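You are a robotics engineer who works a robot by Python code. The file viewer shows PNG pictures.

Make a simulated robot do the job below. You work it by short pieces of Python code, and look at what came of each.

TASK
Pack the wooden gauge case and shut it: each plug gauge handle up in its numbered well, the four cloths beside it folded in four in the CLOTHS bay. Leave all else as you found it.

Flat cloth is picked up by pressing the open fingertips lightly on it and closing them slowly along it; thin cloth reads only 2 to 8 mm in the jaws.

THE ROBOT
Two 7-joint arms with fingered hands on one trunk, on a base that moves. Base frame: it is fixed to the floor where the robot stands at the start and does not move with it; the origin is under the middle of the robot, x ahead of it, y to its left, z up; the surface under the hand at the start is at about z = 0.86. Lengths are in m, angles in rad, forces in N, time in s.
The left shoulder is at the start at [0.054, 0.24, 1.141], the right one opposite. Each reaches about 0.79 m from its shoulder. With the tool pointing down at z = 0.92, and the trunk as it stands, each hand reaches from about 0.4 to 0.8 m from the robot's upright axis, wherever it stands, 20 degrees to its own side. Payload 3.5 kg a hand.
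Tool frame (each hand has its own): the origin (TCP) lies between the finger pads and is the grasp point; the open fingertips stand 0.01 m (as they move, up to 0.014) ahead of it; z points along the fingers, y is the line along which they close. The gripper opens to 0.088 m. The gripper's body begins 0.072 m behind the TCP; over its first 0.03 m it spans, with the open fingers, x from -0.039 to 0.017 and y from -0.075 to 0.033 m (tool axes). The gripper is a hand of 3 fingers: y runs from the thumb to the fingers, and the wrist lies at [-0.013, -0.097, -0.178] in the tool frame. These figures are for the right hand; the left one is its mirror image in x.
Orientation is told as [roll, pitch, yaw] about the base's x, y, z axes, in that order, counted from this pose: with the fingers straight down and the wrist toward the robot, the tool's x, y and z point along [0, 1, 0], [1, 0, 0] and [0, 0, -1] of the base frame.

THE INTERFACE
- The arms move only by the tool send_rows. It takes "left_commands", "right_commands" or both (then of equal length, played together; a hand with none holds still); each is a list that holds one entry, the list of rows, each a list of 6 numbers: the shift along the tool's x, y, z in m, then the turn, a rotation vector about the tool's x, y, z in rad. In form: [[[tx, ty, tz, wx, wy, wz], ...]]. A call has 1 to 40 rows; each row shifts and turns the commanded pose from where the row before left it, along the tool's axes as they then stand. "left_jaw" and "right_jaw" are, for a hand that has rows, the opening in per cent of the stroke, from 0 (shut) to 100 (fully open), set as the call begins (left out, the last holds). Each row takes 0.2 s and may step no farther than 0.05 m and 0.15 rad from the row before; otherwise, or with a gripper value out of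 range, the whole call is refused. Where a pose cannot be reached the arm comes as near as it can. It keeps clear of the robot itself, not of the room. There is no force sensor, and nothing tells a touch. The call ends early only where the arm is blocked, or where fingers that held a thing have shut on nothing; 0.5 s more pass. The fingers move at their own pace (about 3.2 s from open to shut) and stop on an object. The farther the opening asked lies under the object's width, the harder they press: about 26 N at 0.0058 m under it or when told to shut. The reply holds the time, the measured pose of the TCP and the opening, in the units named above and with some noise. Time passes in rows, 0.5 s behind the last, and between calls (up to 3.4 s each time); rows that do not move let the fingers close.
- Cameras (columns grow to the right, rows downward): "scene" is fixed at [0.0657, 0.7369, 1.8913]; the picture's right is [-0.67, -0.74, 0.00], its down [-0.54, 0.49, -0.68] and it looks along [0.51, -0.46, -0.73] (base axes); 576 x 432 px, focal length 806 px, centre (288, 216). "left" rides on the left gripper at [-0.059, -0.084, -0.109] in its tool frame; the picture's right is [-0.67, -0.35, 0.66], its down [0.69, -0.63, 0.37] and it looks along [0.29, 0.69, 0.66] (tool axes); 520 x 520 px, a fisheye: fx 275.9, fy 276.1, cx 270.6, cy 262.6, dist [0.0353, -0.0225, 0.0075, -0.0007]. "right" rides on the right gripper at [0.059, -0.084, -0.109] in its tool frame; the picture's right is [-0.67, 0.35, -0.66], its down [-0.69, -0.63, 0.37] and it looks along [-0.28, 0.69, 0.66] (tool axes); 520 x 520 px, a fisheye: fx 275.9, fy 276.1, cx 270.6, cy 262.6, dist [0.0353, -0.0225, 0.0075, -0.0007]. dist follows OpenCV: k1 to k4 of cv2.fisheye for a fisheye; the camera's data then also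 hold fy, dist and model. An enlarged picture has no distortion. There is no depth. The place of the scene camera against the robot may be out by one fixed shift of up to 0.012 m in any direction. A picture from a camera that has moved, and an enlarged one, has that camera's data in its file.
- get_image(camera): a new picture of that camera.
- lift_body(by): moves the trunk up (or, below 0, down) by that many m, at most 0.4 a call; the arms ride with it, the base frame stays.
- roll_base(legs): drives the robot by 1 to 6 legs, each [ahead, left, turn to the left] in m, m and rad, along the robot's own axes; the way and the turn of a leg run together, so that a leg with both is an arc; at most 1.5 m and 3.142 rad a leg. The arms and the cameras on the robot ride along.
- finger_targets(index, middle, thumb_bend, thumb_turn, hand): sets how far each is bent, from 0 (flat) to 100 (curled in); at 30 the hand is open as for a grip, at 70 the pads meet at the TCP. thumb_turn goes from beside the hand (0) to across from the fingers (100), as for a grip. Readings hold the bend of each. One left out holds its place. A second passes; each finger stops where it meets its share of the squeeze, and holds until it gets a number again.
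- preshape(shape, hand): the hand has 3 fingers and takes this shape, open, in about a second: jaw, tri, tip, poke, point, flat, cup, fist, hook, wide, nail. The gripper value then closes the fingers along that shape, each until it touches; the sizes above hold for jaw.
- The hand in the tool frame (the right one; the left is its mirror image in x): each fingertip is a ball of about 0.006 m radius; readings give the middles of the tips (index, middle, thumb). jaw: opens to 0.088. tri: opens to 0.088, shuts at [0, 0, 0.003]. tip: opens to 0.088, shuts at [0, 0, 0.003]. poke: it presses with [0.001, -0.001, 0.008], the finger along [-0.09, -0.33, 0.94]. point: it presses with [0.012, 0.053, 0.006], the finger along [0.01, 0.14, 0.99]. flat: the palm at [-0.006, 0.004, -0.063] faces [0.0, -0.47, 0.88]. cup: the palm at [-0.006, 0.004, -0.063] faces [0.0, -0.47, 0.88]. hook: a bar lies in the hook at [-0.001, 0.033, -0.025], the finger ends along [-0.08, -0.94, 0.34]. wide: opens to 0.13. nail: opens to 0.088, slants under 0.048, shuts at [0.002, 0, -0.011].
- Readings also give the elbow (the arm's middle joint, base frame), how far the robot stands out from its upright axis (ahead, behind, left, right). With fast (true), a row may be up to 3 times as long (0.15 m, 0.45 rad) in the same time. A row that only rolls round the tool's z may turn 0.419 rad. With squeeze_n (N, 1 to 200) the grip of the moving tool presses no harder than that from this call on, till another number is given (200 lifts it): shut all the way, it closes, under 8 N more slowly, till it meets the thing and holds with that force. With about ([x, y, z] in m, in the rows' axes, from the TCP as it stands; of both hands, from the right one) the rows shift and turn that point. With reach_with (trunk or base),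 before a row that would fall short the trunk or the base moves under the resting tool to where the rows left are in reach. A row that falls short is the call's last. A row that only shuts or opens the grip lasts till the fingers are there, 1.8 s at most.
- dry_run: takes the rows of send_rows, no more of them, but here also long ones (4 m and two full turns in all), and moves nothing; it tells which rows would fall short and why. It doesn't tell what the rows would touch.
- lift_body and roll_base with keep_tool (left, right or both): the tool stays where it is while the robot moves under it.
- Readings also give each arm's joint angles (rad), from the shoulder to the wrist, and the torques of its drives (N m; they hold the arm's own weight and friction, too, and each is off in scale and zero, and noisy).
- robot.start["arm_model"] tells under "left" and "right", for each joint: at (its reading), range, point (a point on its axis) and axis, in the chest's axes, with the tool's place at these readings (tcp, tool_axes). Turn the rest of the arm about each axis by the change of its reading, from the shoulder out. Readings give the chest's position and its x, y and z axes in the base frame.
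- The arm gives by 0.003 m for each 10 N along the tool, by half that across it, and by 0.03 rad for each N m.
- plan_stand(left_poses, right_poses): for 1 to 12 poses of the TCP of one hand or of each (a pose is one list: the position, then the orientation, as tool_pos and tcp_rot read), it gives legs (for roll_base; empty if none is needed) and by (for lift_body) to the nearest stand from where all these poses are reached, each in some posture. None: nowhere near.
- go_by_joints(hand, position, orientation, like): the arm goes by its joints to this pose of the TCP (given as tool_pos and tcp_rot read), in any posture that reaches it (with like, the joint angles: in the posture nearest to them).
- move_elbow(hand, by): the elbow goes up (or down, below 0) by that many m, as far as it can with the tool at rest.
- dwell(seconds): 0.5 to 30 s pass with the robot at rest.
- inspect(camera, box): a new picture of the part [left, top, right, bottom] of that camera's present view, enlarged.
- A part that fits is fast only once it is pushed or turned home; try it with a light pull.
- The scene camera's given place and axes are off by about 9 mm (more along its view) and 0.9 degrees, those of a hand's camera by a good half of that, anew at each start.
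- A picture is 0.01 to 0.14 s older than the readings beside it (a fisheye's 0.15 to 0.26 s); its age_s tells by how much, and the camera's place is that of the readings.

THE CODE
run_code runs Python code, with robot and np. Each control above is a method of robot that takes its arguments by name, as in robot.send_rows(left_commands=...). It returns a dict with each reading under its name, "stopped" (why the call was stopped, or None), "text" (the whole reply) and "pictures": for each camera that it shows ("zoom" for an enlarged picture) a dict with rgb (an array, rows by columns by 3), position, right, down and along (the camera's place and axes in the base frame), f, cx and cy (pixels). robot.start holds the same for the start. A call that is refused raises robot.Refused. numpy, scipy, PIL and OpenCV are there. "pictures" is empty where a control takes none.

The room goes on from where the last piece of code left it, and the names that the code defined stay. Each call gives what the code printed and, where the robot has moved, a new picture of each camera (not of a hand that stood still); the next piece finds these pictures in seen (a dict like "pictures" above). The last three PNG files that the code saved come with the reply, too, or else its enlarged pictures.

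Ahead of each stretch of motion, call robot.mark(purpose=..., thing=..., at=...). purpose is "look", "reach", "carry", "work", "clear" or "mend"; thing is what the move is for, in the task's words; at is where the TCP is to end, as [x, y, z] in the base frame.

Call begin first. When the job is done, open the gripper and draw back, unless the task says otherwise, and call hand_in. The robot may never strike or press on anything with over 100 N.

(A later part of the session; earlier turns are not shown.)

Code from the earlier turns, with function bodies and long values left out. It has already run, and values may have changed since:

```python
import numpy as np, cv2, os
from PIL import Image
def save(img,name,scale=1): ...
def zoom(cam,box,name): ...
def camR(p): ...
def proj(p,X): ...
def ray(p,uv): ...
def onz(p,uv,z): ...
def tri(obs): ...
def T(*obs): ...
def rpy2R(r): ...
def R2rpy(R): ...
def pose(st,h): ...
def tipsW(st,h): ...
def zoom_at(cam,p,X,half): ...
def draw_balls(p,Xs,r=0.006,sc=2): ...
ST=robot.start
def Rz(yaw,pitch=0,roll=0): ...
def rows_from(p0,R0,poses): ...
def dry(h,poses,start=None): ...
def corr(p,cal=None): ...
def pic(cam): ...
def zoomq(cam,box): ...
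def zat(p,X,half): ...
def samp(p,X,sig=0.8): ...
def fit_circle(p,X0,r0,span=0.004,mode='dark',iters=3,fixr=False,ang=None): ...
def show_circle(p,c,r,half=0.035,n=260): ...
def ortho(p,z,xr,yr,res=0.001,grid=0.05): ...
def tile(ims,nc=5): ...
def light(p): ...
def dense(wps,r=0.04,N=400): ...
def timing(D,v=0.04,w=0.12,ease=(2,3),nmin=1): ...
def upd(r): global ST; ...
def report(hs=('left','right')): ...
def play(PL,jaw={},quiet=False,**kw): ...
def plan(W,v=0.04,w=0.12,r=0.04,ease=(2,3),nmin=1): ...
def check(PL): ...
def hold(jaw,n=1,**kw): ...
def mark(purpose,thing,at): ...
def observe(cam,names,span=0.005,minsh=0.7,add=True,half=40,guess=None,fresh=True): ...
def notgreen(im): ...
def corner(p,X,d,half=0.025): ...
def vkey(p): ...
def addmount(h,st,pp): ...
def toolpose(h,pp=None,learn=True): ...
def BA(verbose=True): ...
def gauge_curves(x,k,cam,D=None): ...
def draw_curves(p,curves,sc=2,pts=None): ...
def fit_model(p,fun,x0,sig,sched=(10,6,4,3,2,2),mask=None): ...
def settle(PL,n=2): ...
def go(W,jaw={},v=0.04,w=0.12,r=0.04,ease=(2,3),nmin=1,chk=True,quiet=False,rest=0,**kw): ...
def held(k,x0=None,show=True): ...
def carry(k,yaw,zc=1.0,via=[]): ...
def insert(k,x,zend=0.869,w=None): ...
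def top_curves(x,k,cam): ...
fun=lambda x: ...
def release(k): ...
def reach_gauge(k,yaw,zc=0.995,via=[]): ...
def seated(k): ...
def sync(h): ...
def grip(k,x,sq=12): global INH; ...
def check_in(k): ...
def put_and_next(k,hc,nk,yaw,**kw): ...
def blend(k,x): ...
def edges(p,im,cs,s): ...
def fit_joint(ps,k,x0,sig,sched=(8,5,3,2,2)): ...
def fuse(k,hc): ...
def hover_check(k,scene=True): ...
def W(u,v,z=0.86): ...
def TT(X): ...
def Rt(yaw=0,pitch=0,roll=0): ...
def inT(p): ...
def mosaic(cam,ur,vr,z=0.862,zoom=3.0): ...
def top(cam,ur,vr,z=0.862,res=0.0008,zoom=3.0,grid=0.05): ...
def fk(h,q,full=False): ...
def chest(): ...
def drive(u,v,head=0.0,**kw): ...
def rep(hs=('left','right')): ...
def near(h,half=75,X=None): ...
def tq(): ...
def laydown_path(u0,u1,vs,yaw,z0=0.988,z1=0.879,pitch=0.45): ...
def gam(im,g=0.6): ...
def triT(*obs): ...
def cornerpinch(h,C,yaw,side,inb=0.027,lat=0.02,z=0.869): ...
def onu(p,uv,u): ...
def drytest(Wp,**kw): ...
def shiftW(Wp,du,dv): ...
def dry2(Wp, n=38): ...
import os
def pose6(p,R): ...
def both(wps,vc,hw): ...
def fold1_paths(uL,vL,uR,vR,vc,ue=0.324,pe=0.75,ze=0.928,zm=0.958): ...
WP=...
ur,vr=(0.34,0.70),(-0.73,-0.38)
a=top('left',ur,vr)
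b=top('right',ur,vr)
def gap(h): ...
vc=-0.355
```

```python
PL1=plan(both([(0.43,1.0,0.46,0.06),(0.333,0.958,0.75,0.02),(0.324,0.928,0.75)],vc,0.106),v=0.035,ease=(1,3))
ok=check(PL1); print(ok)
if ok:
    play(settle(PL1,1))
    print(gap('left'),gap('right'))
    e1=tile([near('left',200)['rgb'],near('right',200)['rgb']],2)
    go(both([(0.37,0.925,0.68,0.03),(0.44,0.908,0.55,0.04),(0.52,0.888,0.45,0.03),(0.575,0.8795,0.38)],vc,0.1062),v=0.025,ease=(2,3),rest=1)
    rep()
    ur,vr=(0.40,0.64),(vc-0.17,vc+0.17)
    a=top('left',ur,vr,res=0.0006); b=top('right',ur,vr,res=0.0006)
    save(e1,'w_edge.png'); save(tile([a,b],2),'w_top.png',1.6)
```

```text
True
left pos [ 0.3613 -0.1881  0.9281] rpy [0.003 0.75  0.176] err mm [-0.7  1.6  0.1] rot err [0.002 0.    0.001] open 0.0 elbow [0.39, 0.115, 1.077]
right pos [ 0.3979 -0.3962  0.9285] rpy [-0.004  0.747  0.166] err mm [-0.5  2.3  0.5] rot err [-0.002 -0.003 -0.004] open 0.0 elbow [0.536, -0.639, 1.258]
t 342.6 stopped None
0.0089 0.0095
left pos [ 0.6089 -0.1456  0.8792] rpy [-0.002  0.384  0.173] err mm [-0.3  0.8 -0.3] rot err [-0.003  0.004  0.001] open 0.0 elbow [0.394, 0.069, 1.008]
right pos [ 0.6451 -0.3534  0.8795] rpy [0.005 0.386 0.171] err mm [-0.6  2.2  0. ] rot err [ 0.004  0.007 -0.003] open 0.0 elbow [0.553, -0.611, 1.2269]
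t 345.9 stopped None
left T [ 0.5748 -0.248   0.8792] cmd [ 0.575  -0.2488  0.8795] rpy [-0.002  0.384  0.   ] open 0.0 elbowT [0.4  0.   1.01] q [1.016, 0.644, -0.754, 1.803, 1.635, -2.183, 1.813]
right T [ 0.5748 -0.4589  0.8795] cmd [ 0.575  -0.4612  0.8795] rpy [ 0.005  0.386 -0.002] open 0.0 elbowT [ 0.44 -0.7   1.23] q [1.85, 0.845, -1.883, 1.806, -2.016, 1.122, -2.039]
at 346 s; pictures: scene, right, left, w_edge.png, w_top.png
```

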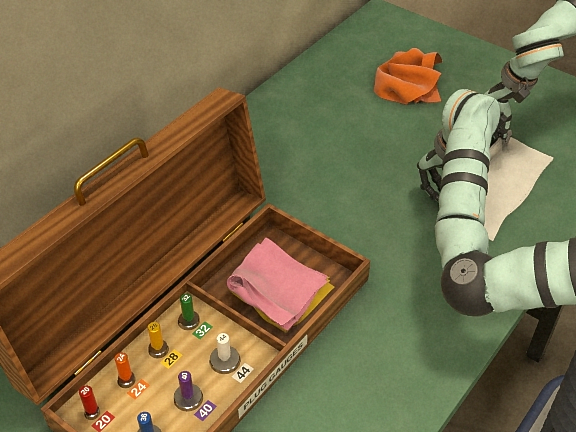

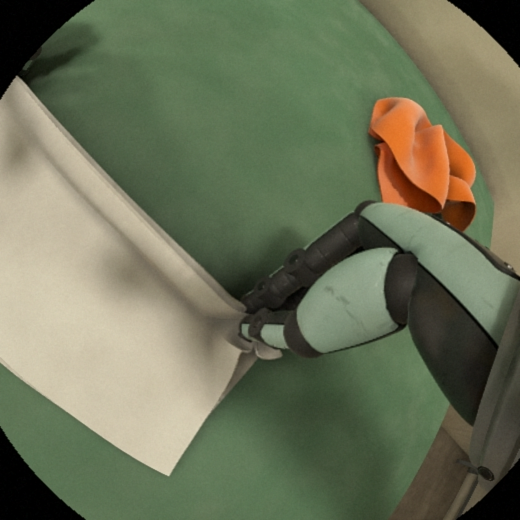

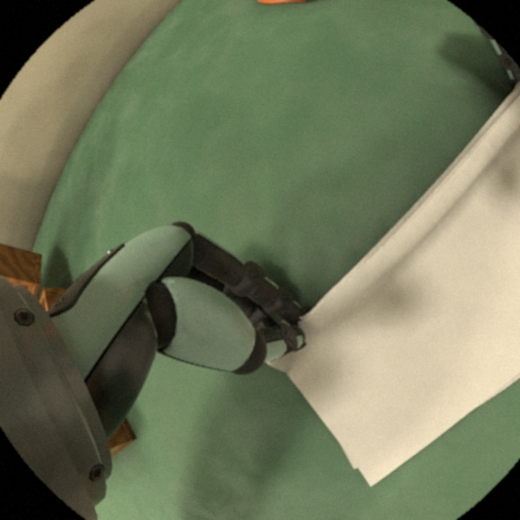

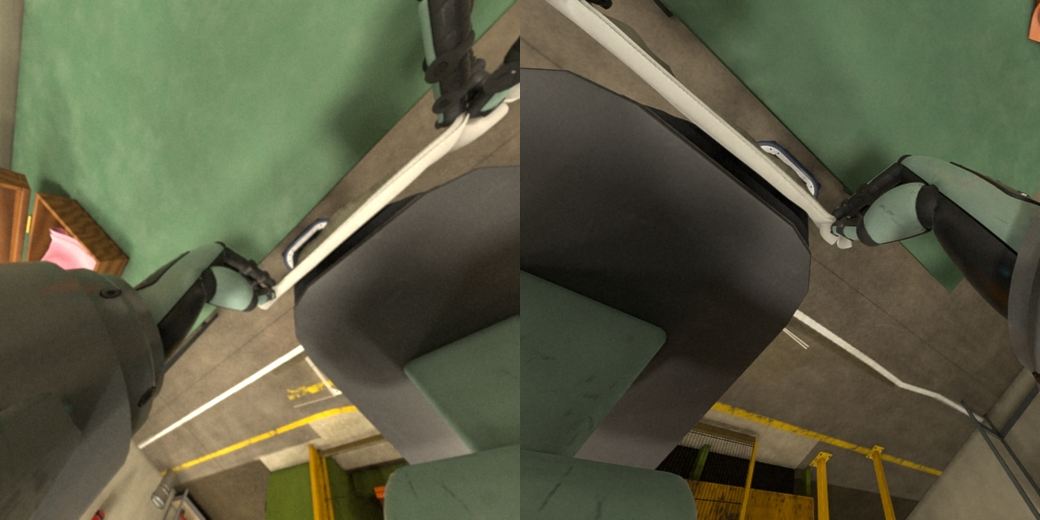

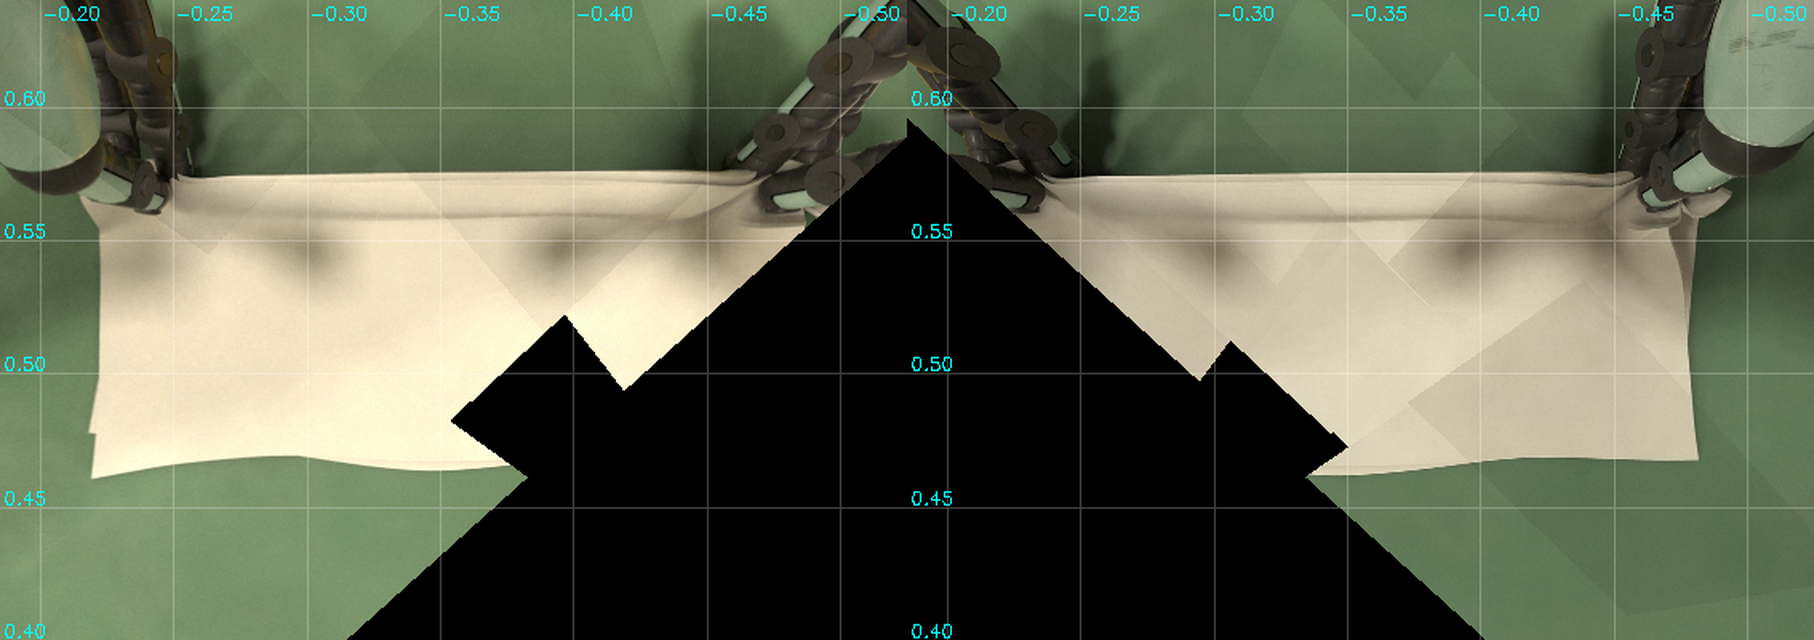

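```python
mark('clear','white cloth',W(0.612,vc+0.105,0.925))
hold({'left':34,'right':34},4)
go(both([(0.588,0.895,0.38,0.01),(0.612,0.925,0.3)],vc,0.1058),v=0.018,ease=(2,0))
mark('reach','white cloth',W(0.525,vc,0.8685))
go({'left':[(W(0.60,vc+0.09,0.955),Rt(-0.4,0.15),0.03),(W(0.53,vc+0.01,0.95),Rt(-1.45,0.0))],'right':[(W(0.63,-0.50,0.965),Rt(0.15,0.15),0.03),(W(0.64,-0.60,0.99),Rt(0.45,0.0))]},jaw={'left':56,'right':45},v=0.035,w=0.14,ease=(0,3),rest=2)
rep()
ur,vr=(0.42,0.66),(vc-0.17,vc+0.17)
a=top('left',ur,vr,res=0.0006); b=top('right',ur,vr,res=0.0006)
save(tile([a,b],2),'w_top.png',1.6)
```

```text
left pos [ 0.609  -0.1461  0.879 ] rpy [-0.002  0.382  0.173] err mm [-0.2  0.3 -0.5] rot err [-0.002  0.002  0.001] open 0.0286 elbow [0.394, 0.068, 1.008]
right pos [ 0.6456 -0.356   0.8788] rpy [0.005 0.384 0.171] err mm [-0.1 -0.4 -0.7] rot err [ 0.004  0.005 -0.003] open 0.029 elbow [0.552, -0.613, 1.227]
t 348.4 stopped None
left pos [ 0.646  -0.14    0.9244] rpy [-0.003  0.302  0.171] err mm [ 0.3  0.4 -0.6] rot err [-0.003  0.001 -0.001] open 0.0286 elbow [0.413, 0.061, 1.031]
right pos [ 0.6823 -0.3483  0.9251] rpy [0.003 0.305 0.173] err mm [0.3 0.5 0.1] rot err [ 0.002  0.005 -0.   ] open 0.029 elbow [0.547, -0.611, 1.249]
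t 349.8 stopped None
left pos [ 0.5812 -0.249   0.9498] rpy [ 0.002  0.    -1.278] err mm [-0.2 -0.2 -0.2] rot err [ 0.001 -0.002 -0.001] open 0.048 elbow [0.398, 0.026, 0.975]
right pos [ 0.7335 -0.4811  0.9898] rpy [0.    0.002 0.625] err mm [-0.   0.1 -0.2] rot err [-0.001  0.002  0.002] open 0.0386 elbow [0.472, -0.747, 1.261]
t 353.6 stopped None
left T [ 0.5298 -0.3451  0.9498] cmd [ 0.53  -0.345  0.95 ] rpy [ 0.002  0.    -1.451] open 0.048 elbowT [ 0.4  -0.04  0.98] q [0.953, 0.454, -0.506, 1.897, 1.813, -1.923, 0.339]
right T [ 0.64   -0.5999  0.9898] cmd [ 0.64 -0.6   0.99] rpy [0.    0.002 0.452] open 0.0386 elbowT [ 0.34 -0.82  1.26] q [1.916, 1.386, -1.871, 1.866, -1.791, 0.723, -2.833]
at 354 s; pictures: scene, right, left, w_top.png
```

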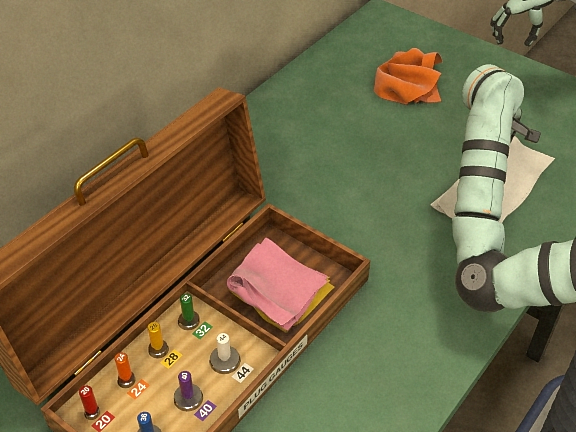

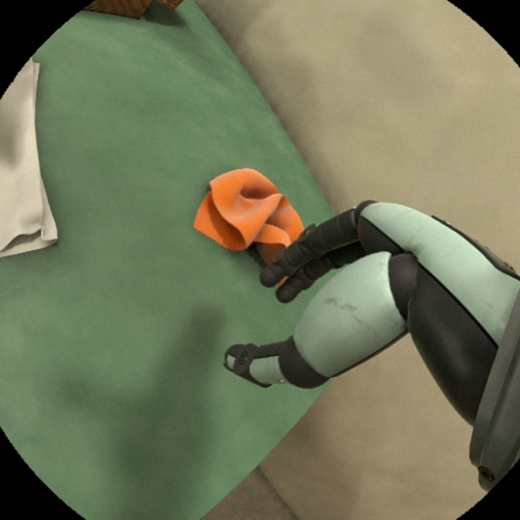

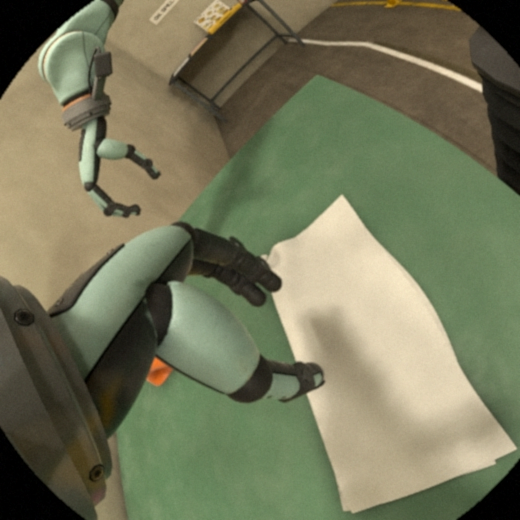

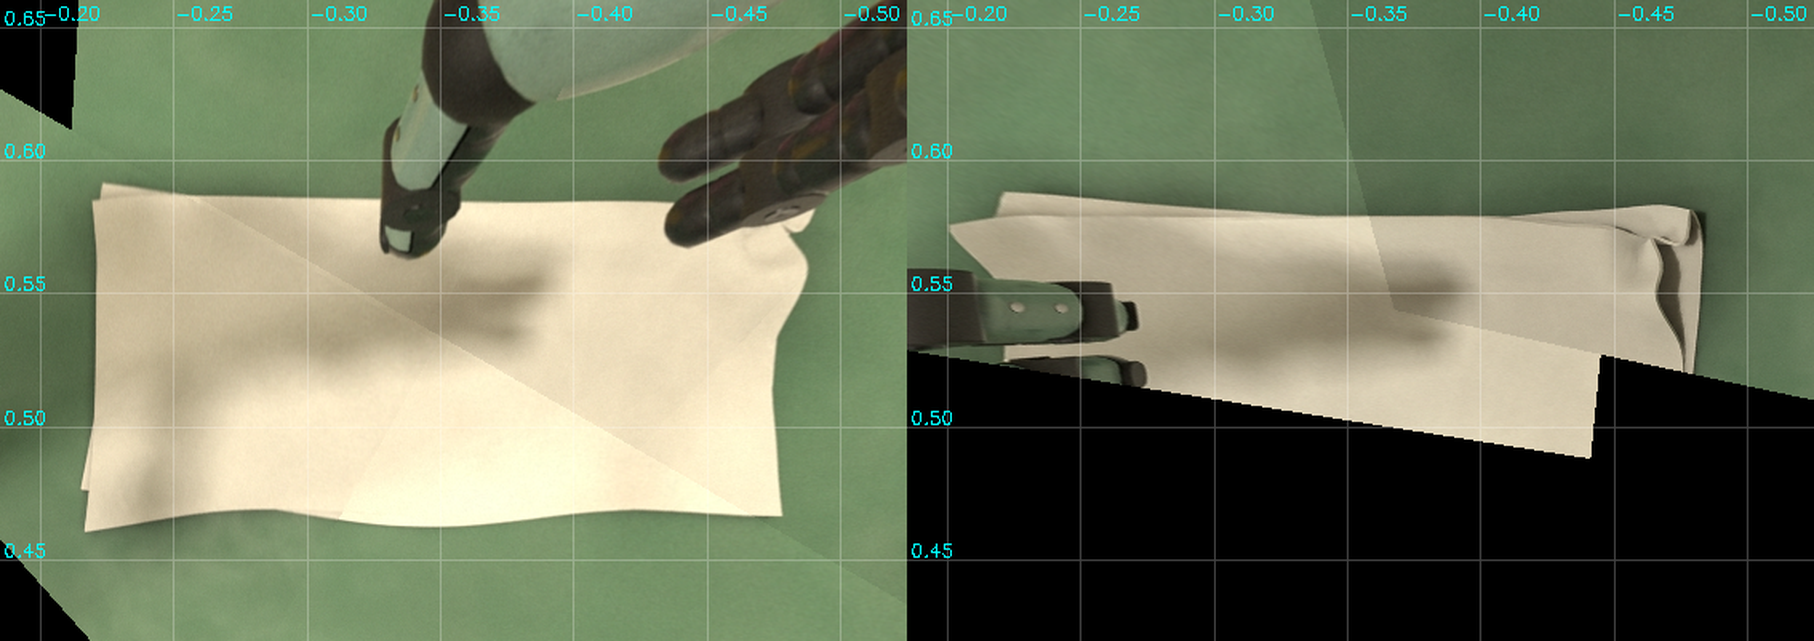

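```python
Pp=W(0.525,-0.353,0.8685)
go({'left':[(W(0.525,-0.353,0.905),Rt(-1.57),0.015),(Pp,Rt(-1.57))]},v=0.03,ease=(1,3))
hold({'left':0},10,squeeze_n=7)
print(gap('left'),ST['left_fingertips'])
mark('carry','white cloth',W(0.73,0.08,0.912))
go({'left':[(W(0.525,-0.353,1.005),Rt(-1.57))]},v=0.025,ease=(3,2),squeeze_n=10)
print(gap('left'))
r_=pic('right'); s_=pic('scene')
save(tile([zat(s_,W(0.525,-0.353,0.93),50)['rgb'],near('left',130)['rgb']],2),'w_lift.png',1.4)
```

```text
left pos [ 0.5772 -0.2574  0.8705] rpy [-0.004 -0.002 -1.396] err mm [-0.6  0.2  2. ] rot err [-0.003  0.004  0.001] open 0.0485 elbow [0.367, 0.005, 0.931]
t 354.9 stopped None
left pos [ 0.5775 -0.2574  0.871 ] rpy [ 0.     0.002 -1.396] err mm [-0.3  0.2  2.5] rot err [0.002 0.    0.001] open 0.0 elbow [0.367, 0.005, 0.932]
t 359.4 stopped None
0.0132 [[-0.005, 0.0065, 0.0024], [0.0102, 0.001, 0.0042], [0.0, -0.0094, 0.003]]
left pos [ 0.5774 -0.2575  1.0052] rpy [-0.003  0.002 -1.396] err mm [-0.4  0.1  0.2] rot err [0.001 0.003 0.001] open 0.0 elbow [0.426, 0.027, 1.021]
t 361.5 stopped None
0.0123
at 362 s; pictures: scene, left, w_lift.png
```

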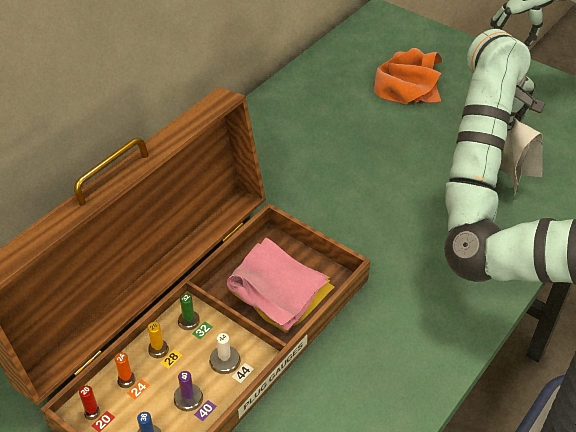

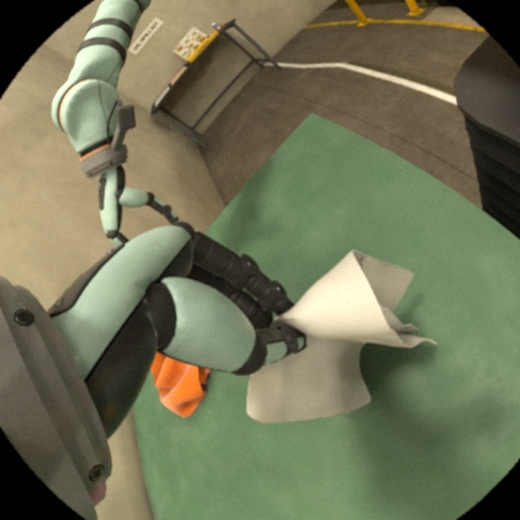

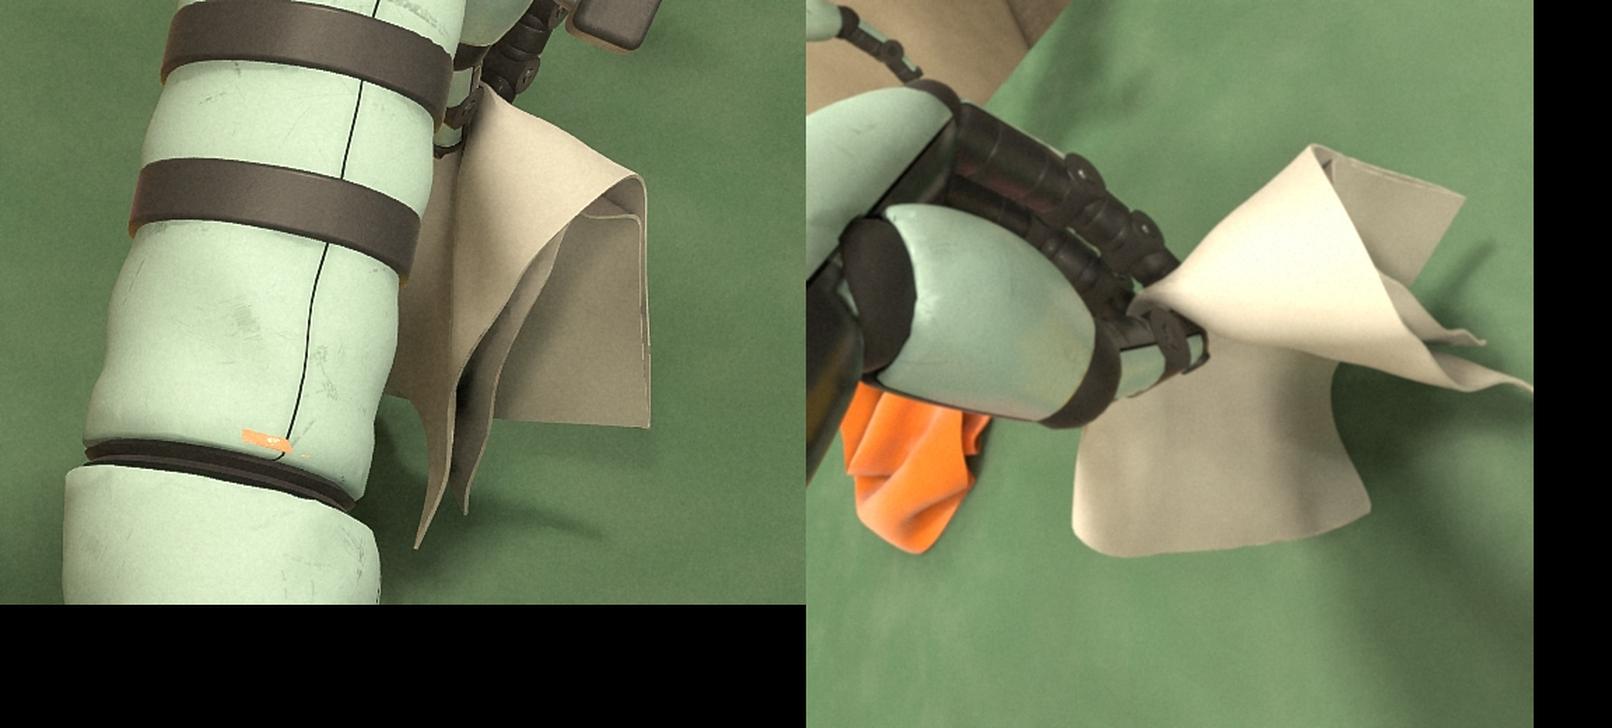

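```python
vb=0.082
go({'left':[(W(0.485,-0.10,1.006),Rt(-0.5),0.08),(W(0.505,vb,0.998),Rt(0),0.03),(W(0.585,vb,0.99),Rt(0,0.05))]},v=0.04,w=0.14,ease=(2,2))
l_=pic('left'); s_=pic('scene')
zl=zat(l_,W(0.67,0.09,0.895),130); zs=zat(s_,W(0.65,0.09,0.9),65)
save(tile([zs['rgb'],zl['rgb']],2),'w_wall.png',1.5)
```

```text
left pos [0.5629 0.1814 0.9891] rpy [-0.004  0.051  0.171] err mm [ 0.7  0.1 -0.9] rot err [-0.004  0.    -0.001] open 0.0 elbow [0.219, 0.19, 1.037]
t 367.6 stopped None
at 368 s; pictures: scene, left, w_wall.png
```

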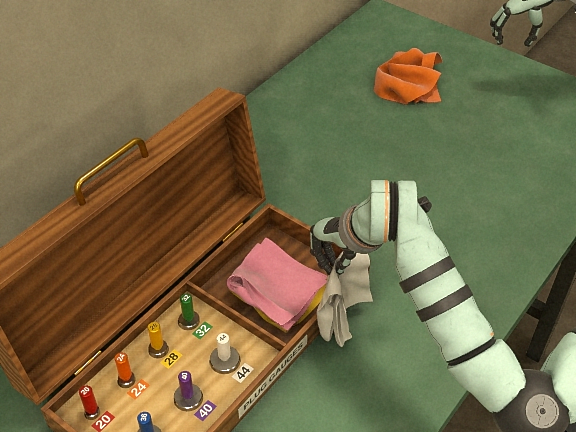

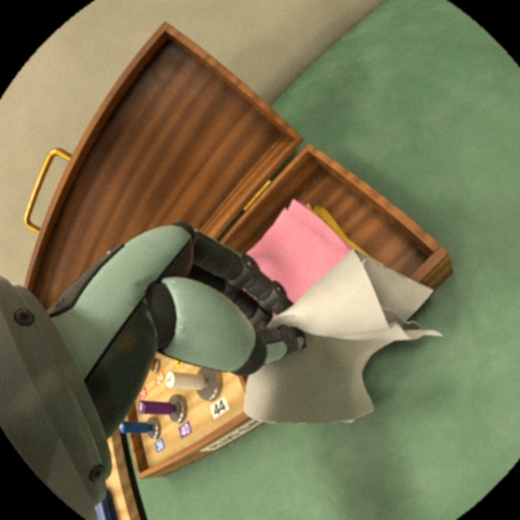

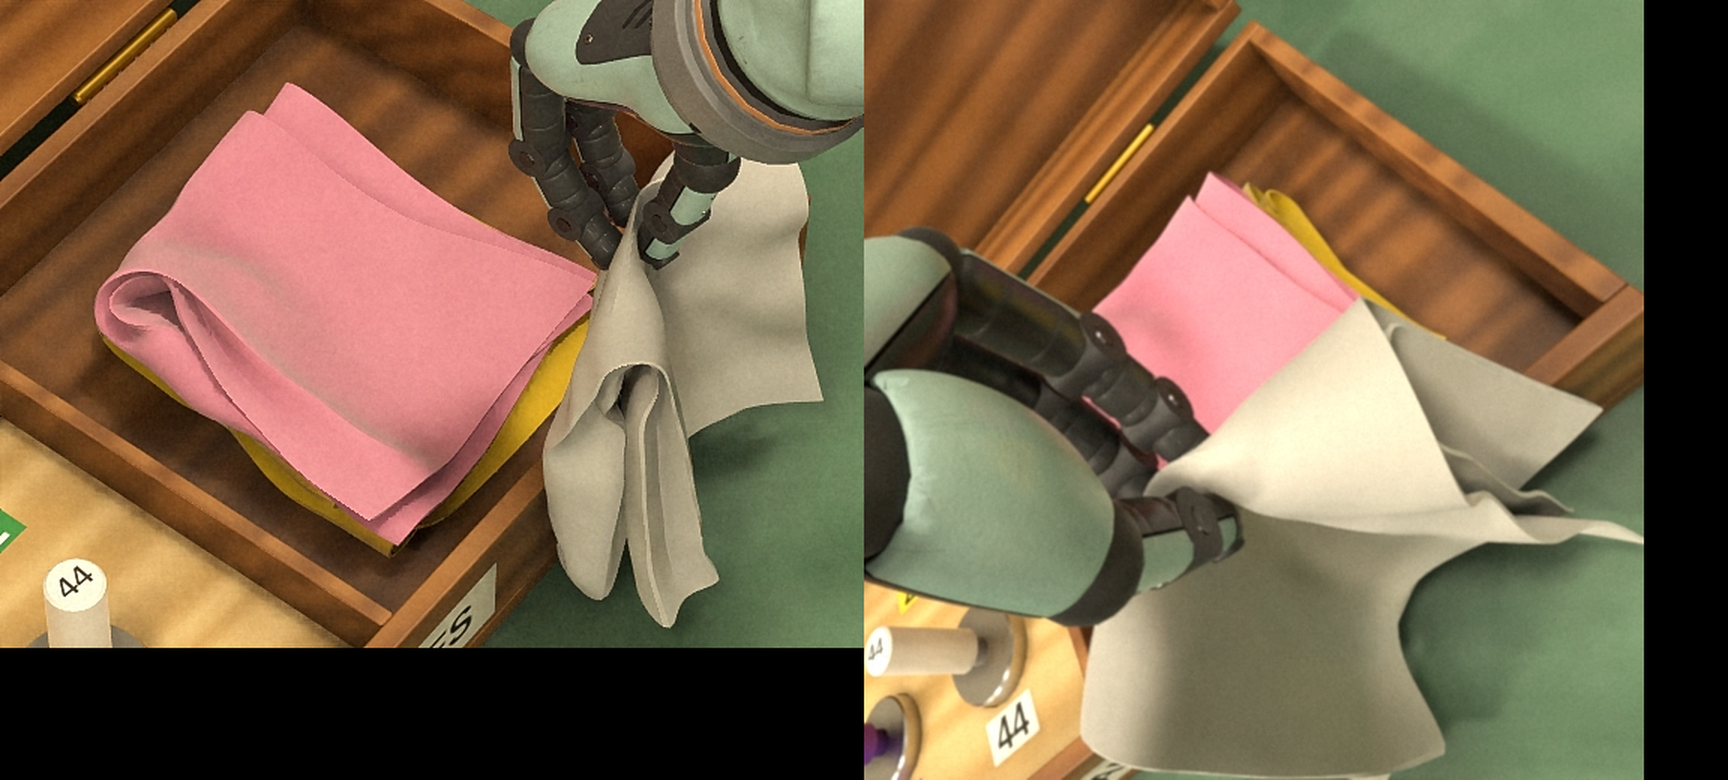

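```python
print(triT((zs,(288,83),1.5),(zl,(1211-864,172),1.5)))
print(triT((zs,(250,111),1.5),(zl,(1189-864,197),1.5)))
q=inT(zs)
for z in (0.90,0.91,0.92): print(z,onz(q,np.array([140,270])/1.5,z).round(3),onz(q,np.array([372,518])/1.5,z).round(3))
```

```text
(array([0.748, 0.04 , 0.903]), array([0., 0.]))
(array([0.752, 0.055, 0.899]), array([0.2, 0.2]))
0.9 [0.737 0.129 0.9  ] [0.62 0.16 0.9 ]
0.91 [0.732 0.135 0.91 ] [0.615 0.166 0.91 ]
0.92 [0.726 0.141 0.92 ] [0.611 0.171 0.92 ]
at 368 s; pictures: none, as the robot has not moved
```

```python
go({'left':[(W(0.64,vb,0.971),Rt(0,0.3),0.03),(W(0.69,vb,0.945),Rt(0,0.46),0.02),(W(0.716,vb,0.928),Rt(0,0.45),0.01),(W(0.731,vb,0.915),Rt(0,0.38))]},v=0.02,ease=(2,3),rest=1)
rep(('left',))
s_=pic('scene'); r_=pic('right')
save(tile([zat(s_,W(0.68,0.09,0.90),60)['rgb'],zat(r_,W(0.68,0.09,0.91),40)['rgb'],near('left',200)['rgb']],3),'w_in.png',1.05)
```

```text
left pos [0.7063 0.207  0.914 ] rpy [0.003 0.38  0.174] err mm [ 0.2  0.7 -1. ] rot err [0.003 0.    0.   ] open 0.0 elbow [0.416, 0.093, 1.103]
t 371.0 stopped None
left T [0.7314 0.0826 0.914 ] cmd [0.731 0.082 0.915] rpy [0.003 0.38  0.001] open 0.0 elbowT [0.43 0.02 1.1 ] q [1.278, 0.784, -0.354, 0.511, 1.386, -1.716, 0.335]
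at 371 s; pictures: scene, left, w_in.png
```

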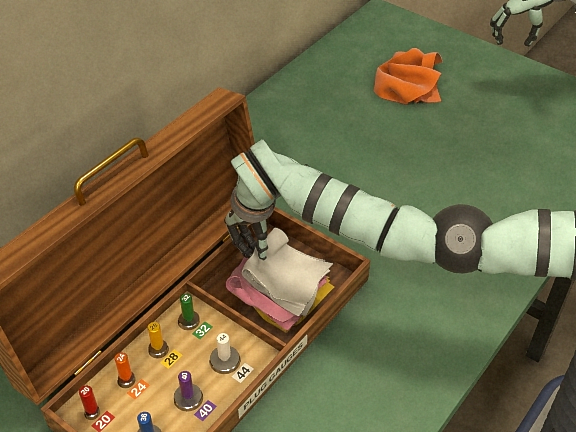

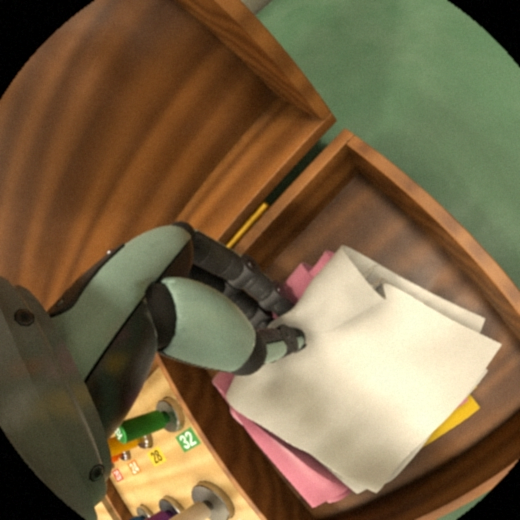

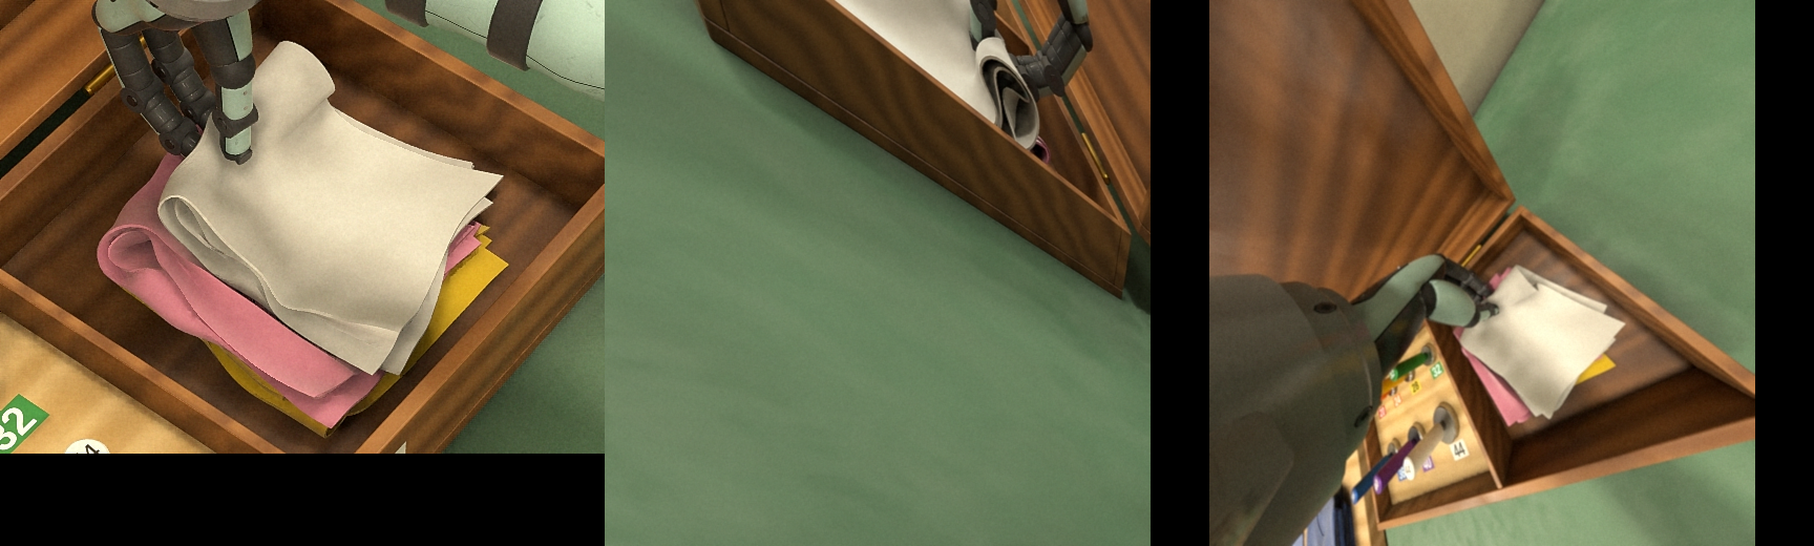

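```python
mark('clear','white cloth',W(0.66,-0.26,0.985))
hold({'left':30},4)
go({'left':[(W(0.740,vb,0.928),Rt(0,0.33),0.008),(W(0.748,vb,0.955),Rt(0,0.2),0.015),(W(0.70,0.05,0.995),Rt(-0.05,0.1),0.03),(W(0.66,-0.10,0.995),Rt(-0.3,0.03),0.05),(W(0.66,-0.28,0.985),Rt(-0.7,0.0))]},v=0.035,ease=(3,3),rest=2)
s_=pic('scene'); r_=pic('right'); l_=pic('left')
OC=W(0.81,-0.53,0.88)
zs=zat(s_,OC,38); zr=zat(r_,OC,70); zl=zat(l_,OC,60)
save(tile([zat(s_,W(0.68,0.09,0.90),55)['rgb'],top('scene',(0.56,0.82),(-0.04,0.22),z=0.905,res=0.0006)],2),'w_in.png',1.3)
save(tile([zs['rgb'],zr['rgb'],zl['rgb']],3),'o_z.png',1.1)
```

```text
left pos [0.706  0.2062 0.9144] rpy [0.002 0.38  0.173] err mm [-0.1 -0.1 -0.6] rot err [ 0.002  0.    -0.   ] open 0.0264 elbow [0.415, 0.094, 1.102]
t 372.6 stopped None
left pos [ 0.6983 -0.1621  0.9849] rpy [ 0.    -0.004 -0.531] err mm [ 0.   0.4 -0.1] rot err [-0.002 -0.003 -0.004] open 0.0264 elbow [0.417, 0.053, 1.028]
t 377.0 stopped None
at 377 s; pictures: scene, left, w_in.png, o_z.png
```

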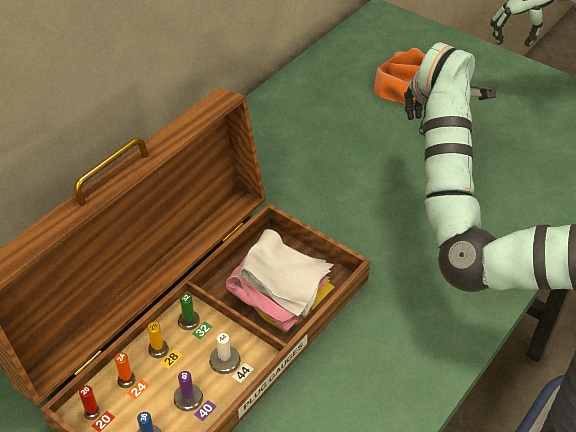

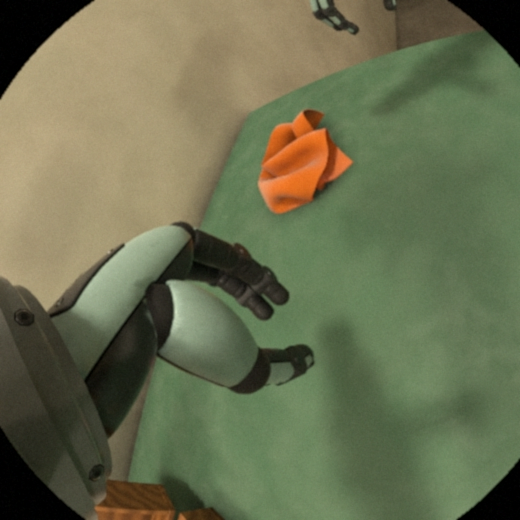

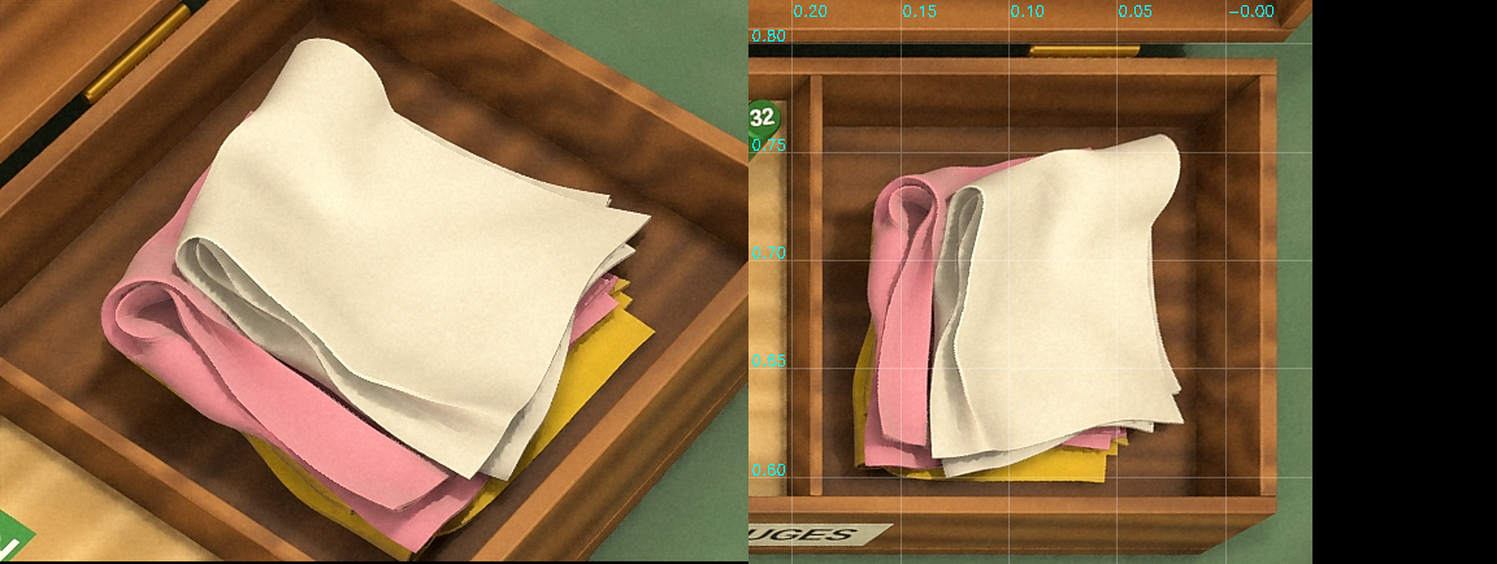

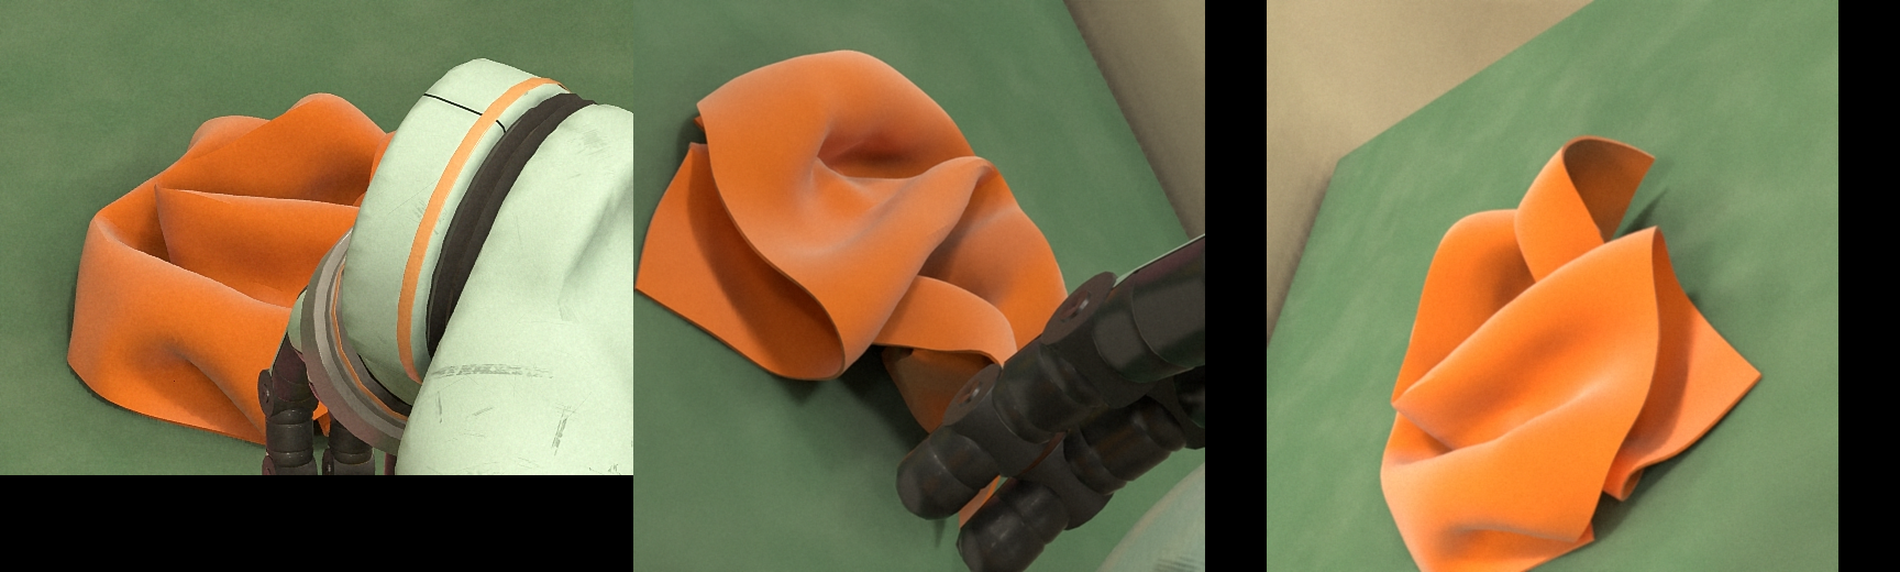

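```python
import glob,time
for f in sorted(glob.glob('*.png'),key=os.path.getmtime): print(f,Image.open(f).size,end='; ')
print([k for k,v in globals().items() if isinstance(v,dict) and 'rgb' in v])
l_=pic('left'); r_=pic('right')
zl1=zat(l_,W(0.79,-0.47,0.88),44); zl2=zat(l_,W(0.80,-0.56,0.88),44); zr1=zat(r_,W(0.77,-0.48,0.88),44); zr2=zat(r_,W(0.80,-0.57,0.88),44)
save(tile([gam(z['rgb'],0.8) if False else z['rgb'] for z in (zl1,zl2,zr1,zr2)],2),'o_z4.png',1.5)
```

```text
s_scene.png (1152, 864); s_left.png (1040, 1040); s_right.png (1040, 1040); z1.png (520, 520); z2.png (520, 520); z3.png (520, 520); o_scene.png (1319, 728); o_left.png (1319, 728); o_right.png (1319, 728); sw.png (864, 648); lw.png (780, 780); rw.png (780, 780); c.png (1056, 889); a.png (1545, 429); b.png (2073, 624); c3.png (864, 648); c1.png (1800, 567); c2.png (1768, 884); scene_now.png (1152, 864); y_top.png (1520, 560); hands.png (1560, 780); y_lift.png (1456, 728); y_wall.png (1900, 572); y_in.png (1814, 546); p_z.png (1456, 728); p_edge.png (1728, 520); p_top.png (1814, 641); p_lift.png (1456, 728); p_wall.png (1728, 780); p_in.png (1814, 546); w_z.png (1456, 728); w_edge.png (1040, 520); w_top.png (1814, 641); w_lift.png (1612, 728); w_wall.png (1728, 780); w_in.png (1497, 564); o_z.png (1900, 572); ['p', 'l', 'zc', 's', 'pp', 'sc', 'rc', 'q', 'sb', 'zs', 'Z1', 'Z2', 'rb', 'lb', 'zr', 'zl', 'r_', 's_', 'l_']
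at 377 s; pictures: o_z4.png
```

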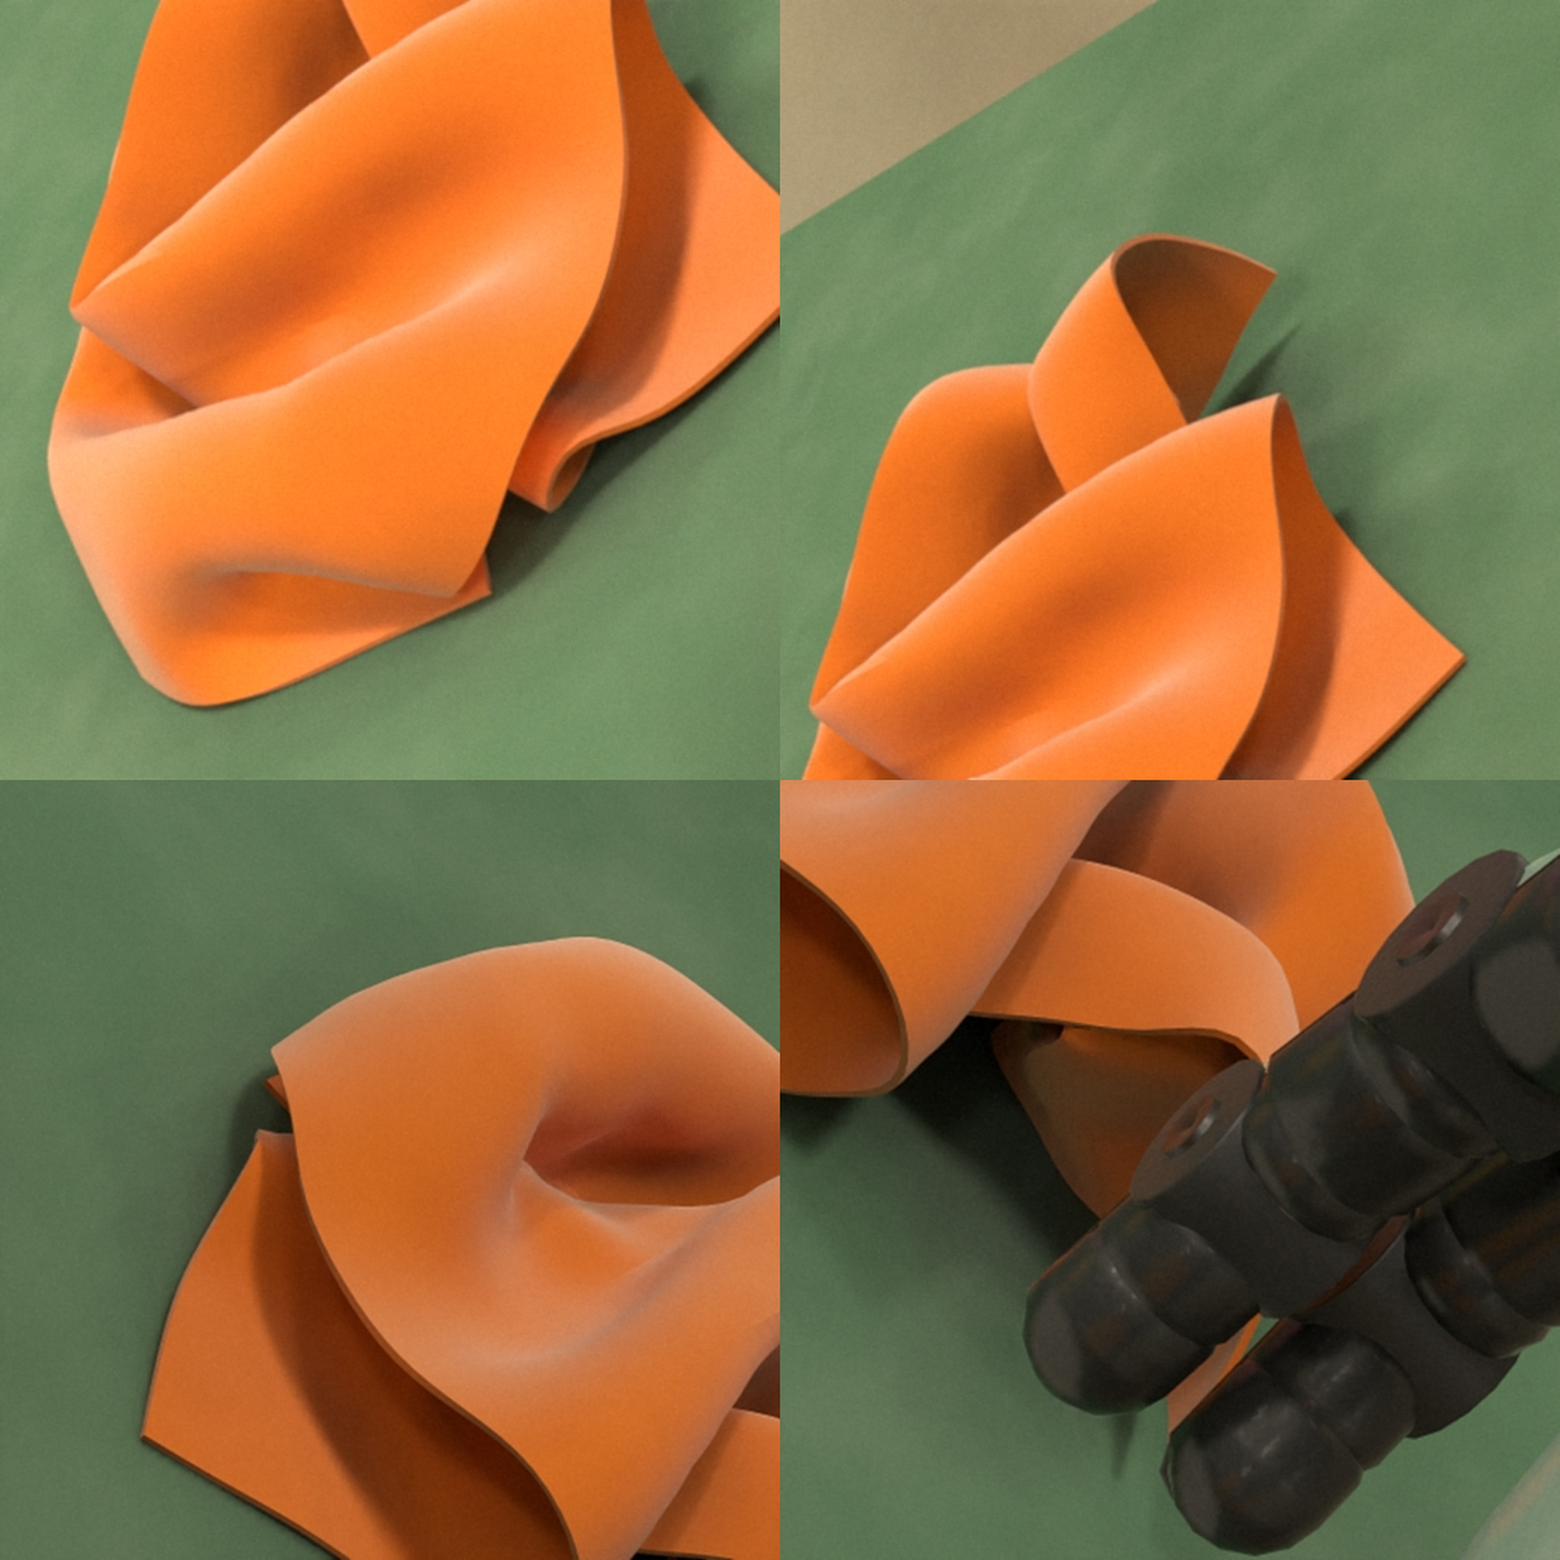

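```python
print('A',triT((zl2,(686,657),1.5),(zr1,(142,658),1.5)))
print('Cfold',triT((zl1,(455,596),1.5),(zr1,(273,268),1.5)))
print('C',triT((zl1,(492,595),1.5),(zr1,(266,303),1.5)))
print('Aleft',triT((zl1,(552,510),1.5),(zr1,(259,350),1.5)))
print('B',triT((zl2,(497,272),1.5),(zr2,(388,660),1.5)))
print('loop',triT((zl2,(500,395),1.5),(zr2,(115,305),1.5)))
# overhang edge: match along epipolar lines
def edge3d(pa,Ua,pb,Ub,s=1.5):
    qa,qb=inT(pa),inT(pb); Ub=np.array(Ub,float)
    t=np.linspace(0,len(Ub)-1,300); Bd=np.stack([np.interp(t,np.arange(len(Ub)),Ub[:,k]) for k in (0,1)],1)
    for u in Ua:
        best=min(((np.sum(e),X) for X,e in (tri([(qa,np.array(u)/s),(qb,b/s)]) for b in Bd)),key=lambda x:x[0])
        print(u,best[1].round(3),round(best[0]*1000,1))
edge3d(zr1,[(292,320),(303,420),(345,515),(410,600),(500,665),(560,745)],zl1,[(455,596),(485,550),(512,480),(545,400),(590,320),(618,230),(626,150),(618,70),(611,0)])
ur,vr=(0.68,0.92),(-0.66,-0.40)
save(tile([top('left',ur,vr,res=0.0005),top('right',ur,vr,res=0.0005),top('scene',ur,vr,res=0.0005)],3),'o_top.png',1.2)
```

```text
A (array([ 0.725, -0.5  ,  0.858]), array([0.3, 0.3]))
Cfold (array([ 0.778, -0.445,  0.862]), array([1.2, 1.2]))
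C (array([ 0.776, -0.448,  0.857]), array([0.1, 0.1]))
Aleft (array([ 0.765, -0.459,  0.862]), array([0.6, 0.6]))
B (array([ 0.784, -0.603,  0.871]), array([0., 0.]))
loop (array([ 0.758, -0.547,  0.885]), array([2.4, 2.4]))
(292, 320) [ 0.764 -0.46   0.872] 0.0
(303, 420) [ 0.751 -0.479  0.879] 0.8
(345, 515) [ 0.76  -0.489  0.868] 0.8
(410, 600) [ 0.786 -0.495  0.846] 0.0
(500, 665) [ 0.752 -0.523  0.89 ] 0.1
(560, 745) [ 0.758 -0.535  0.887] 0.5
at 377 s; pictures: o_top.png
```

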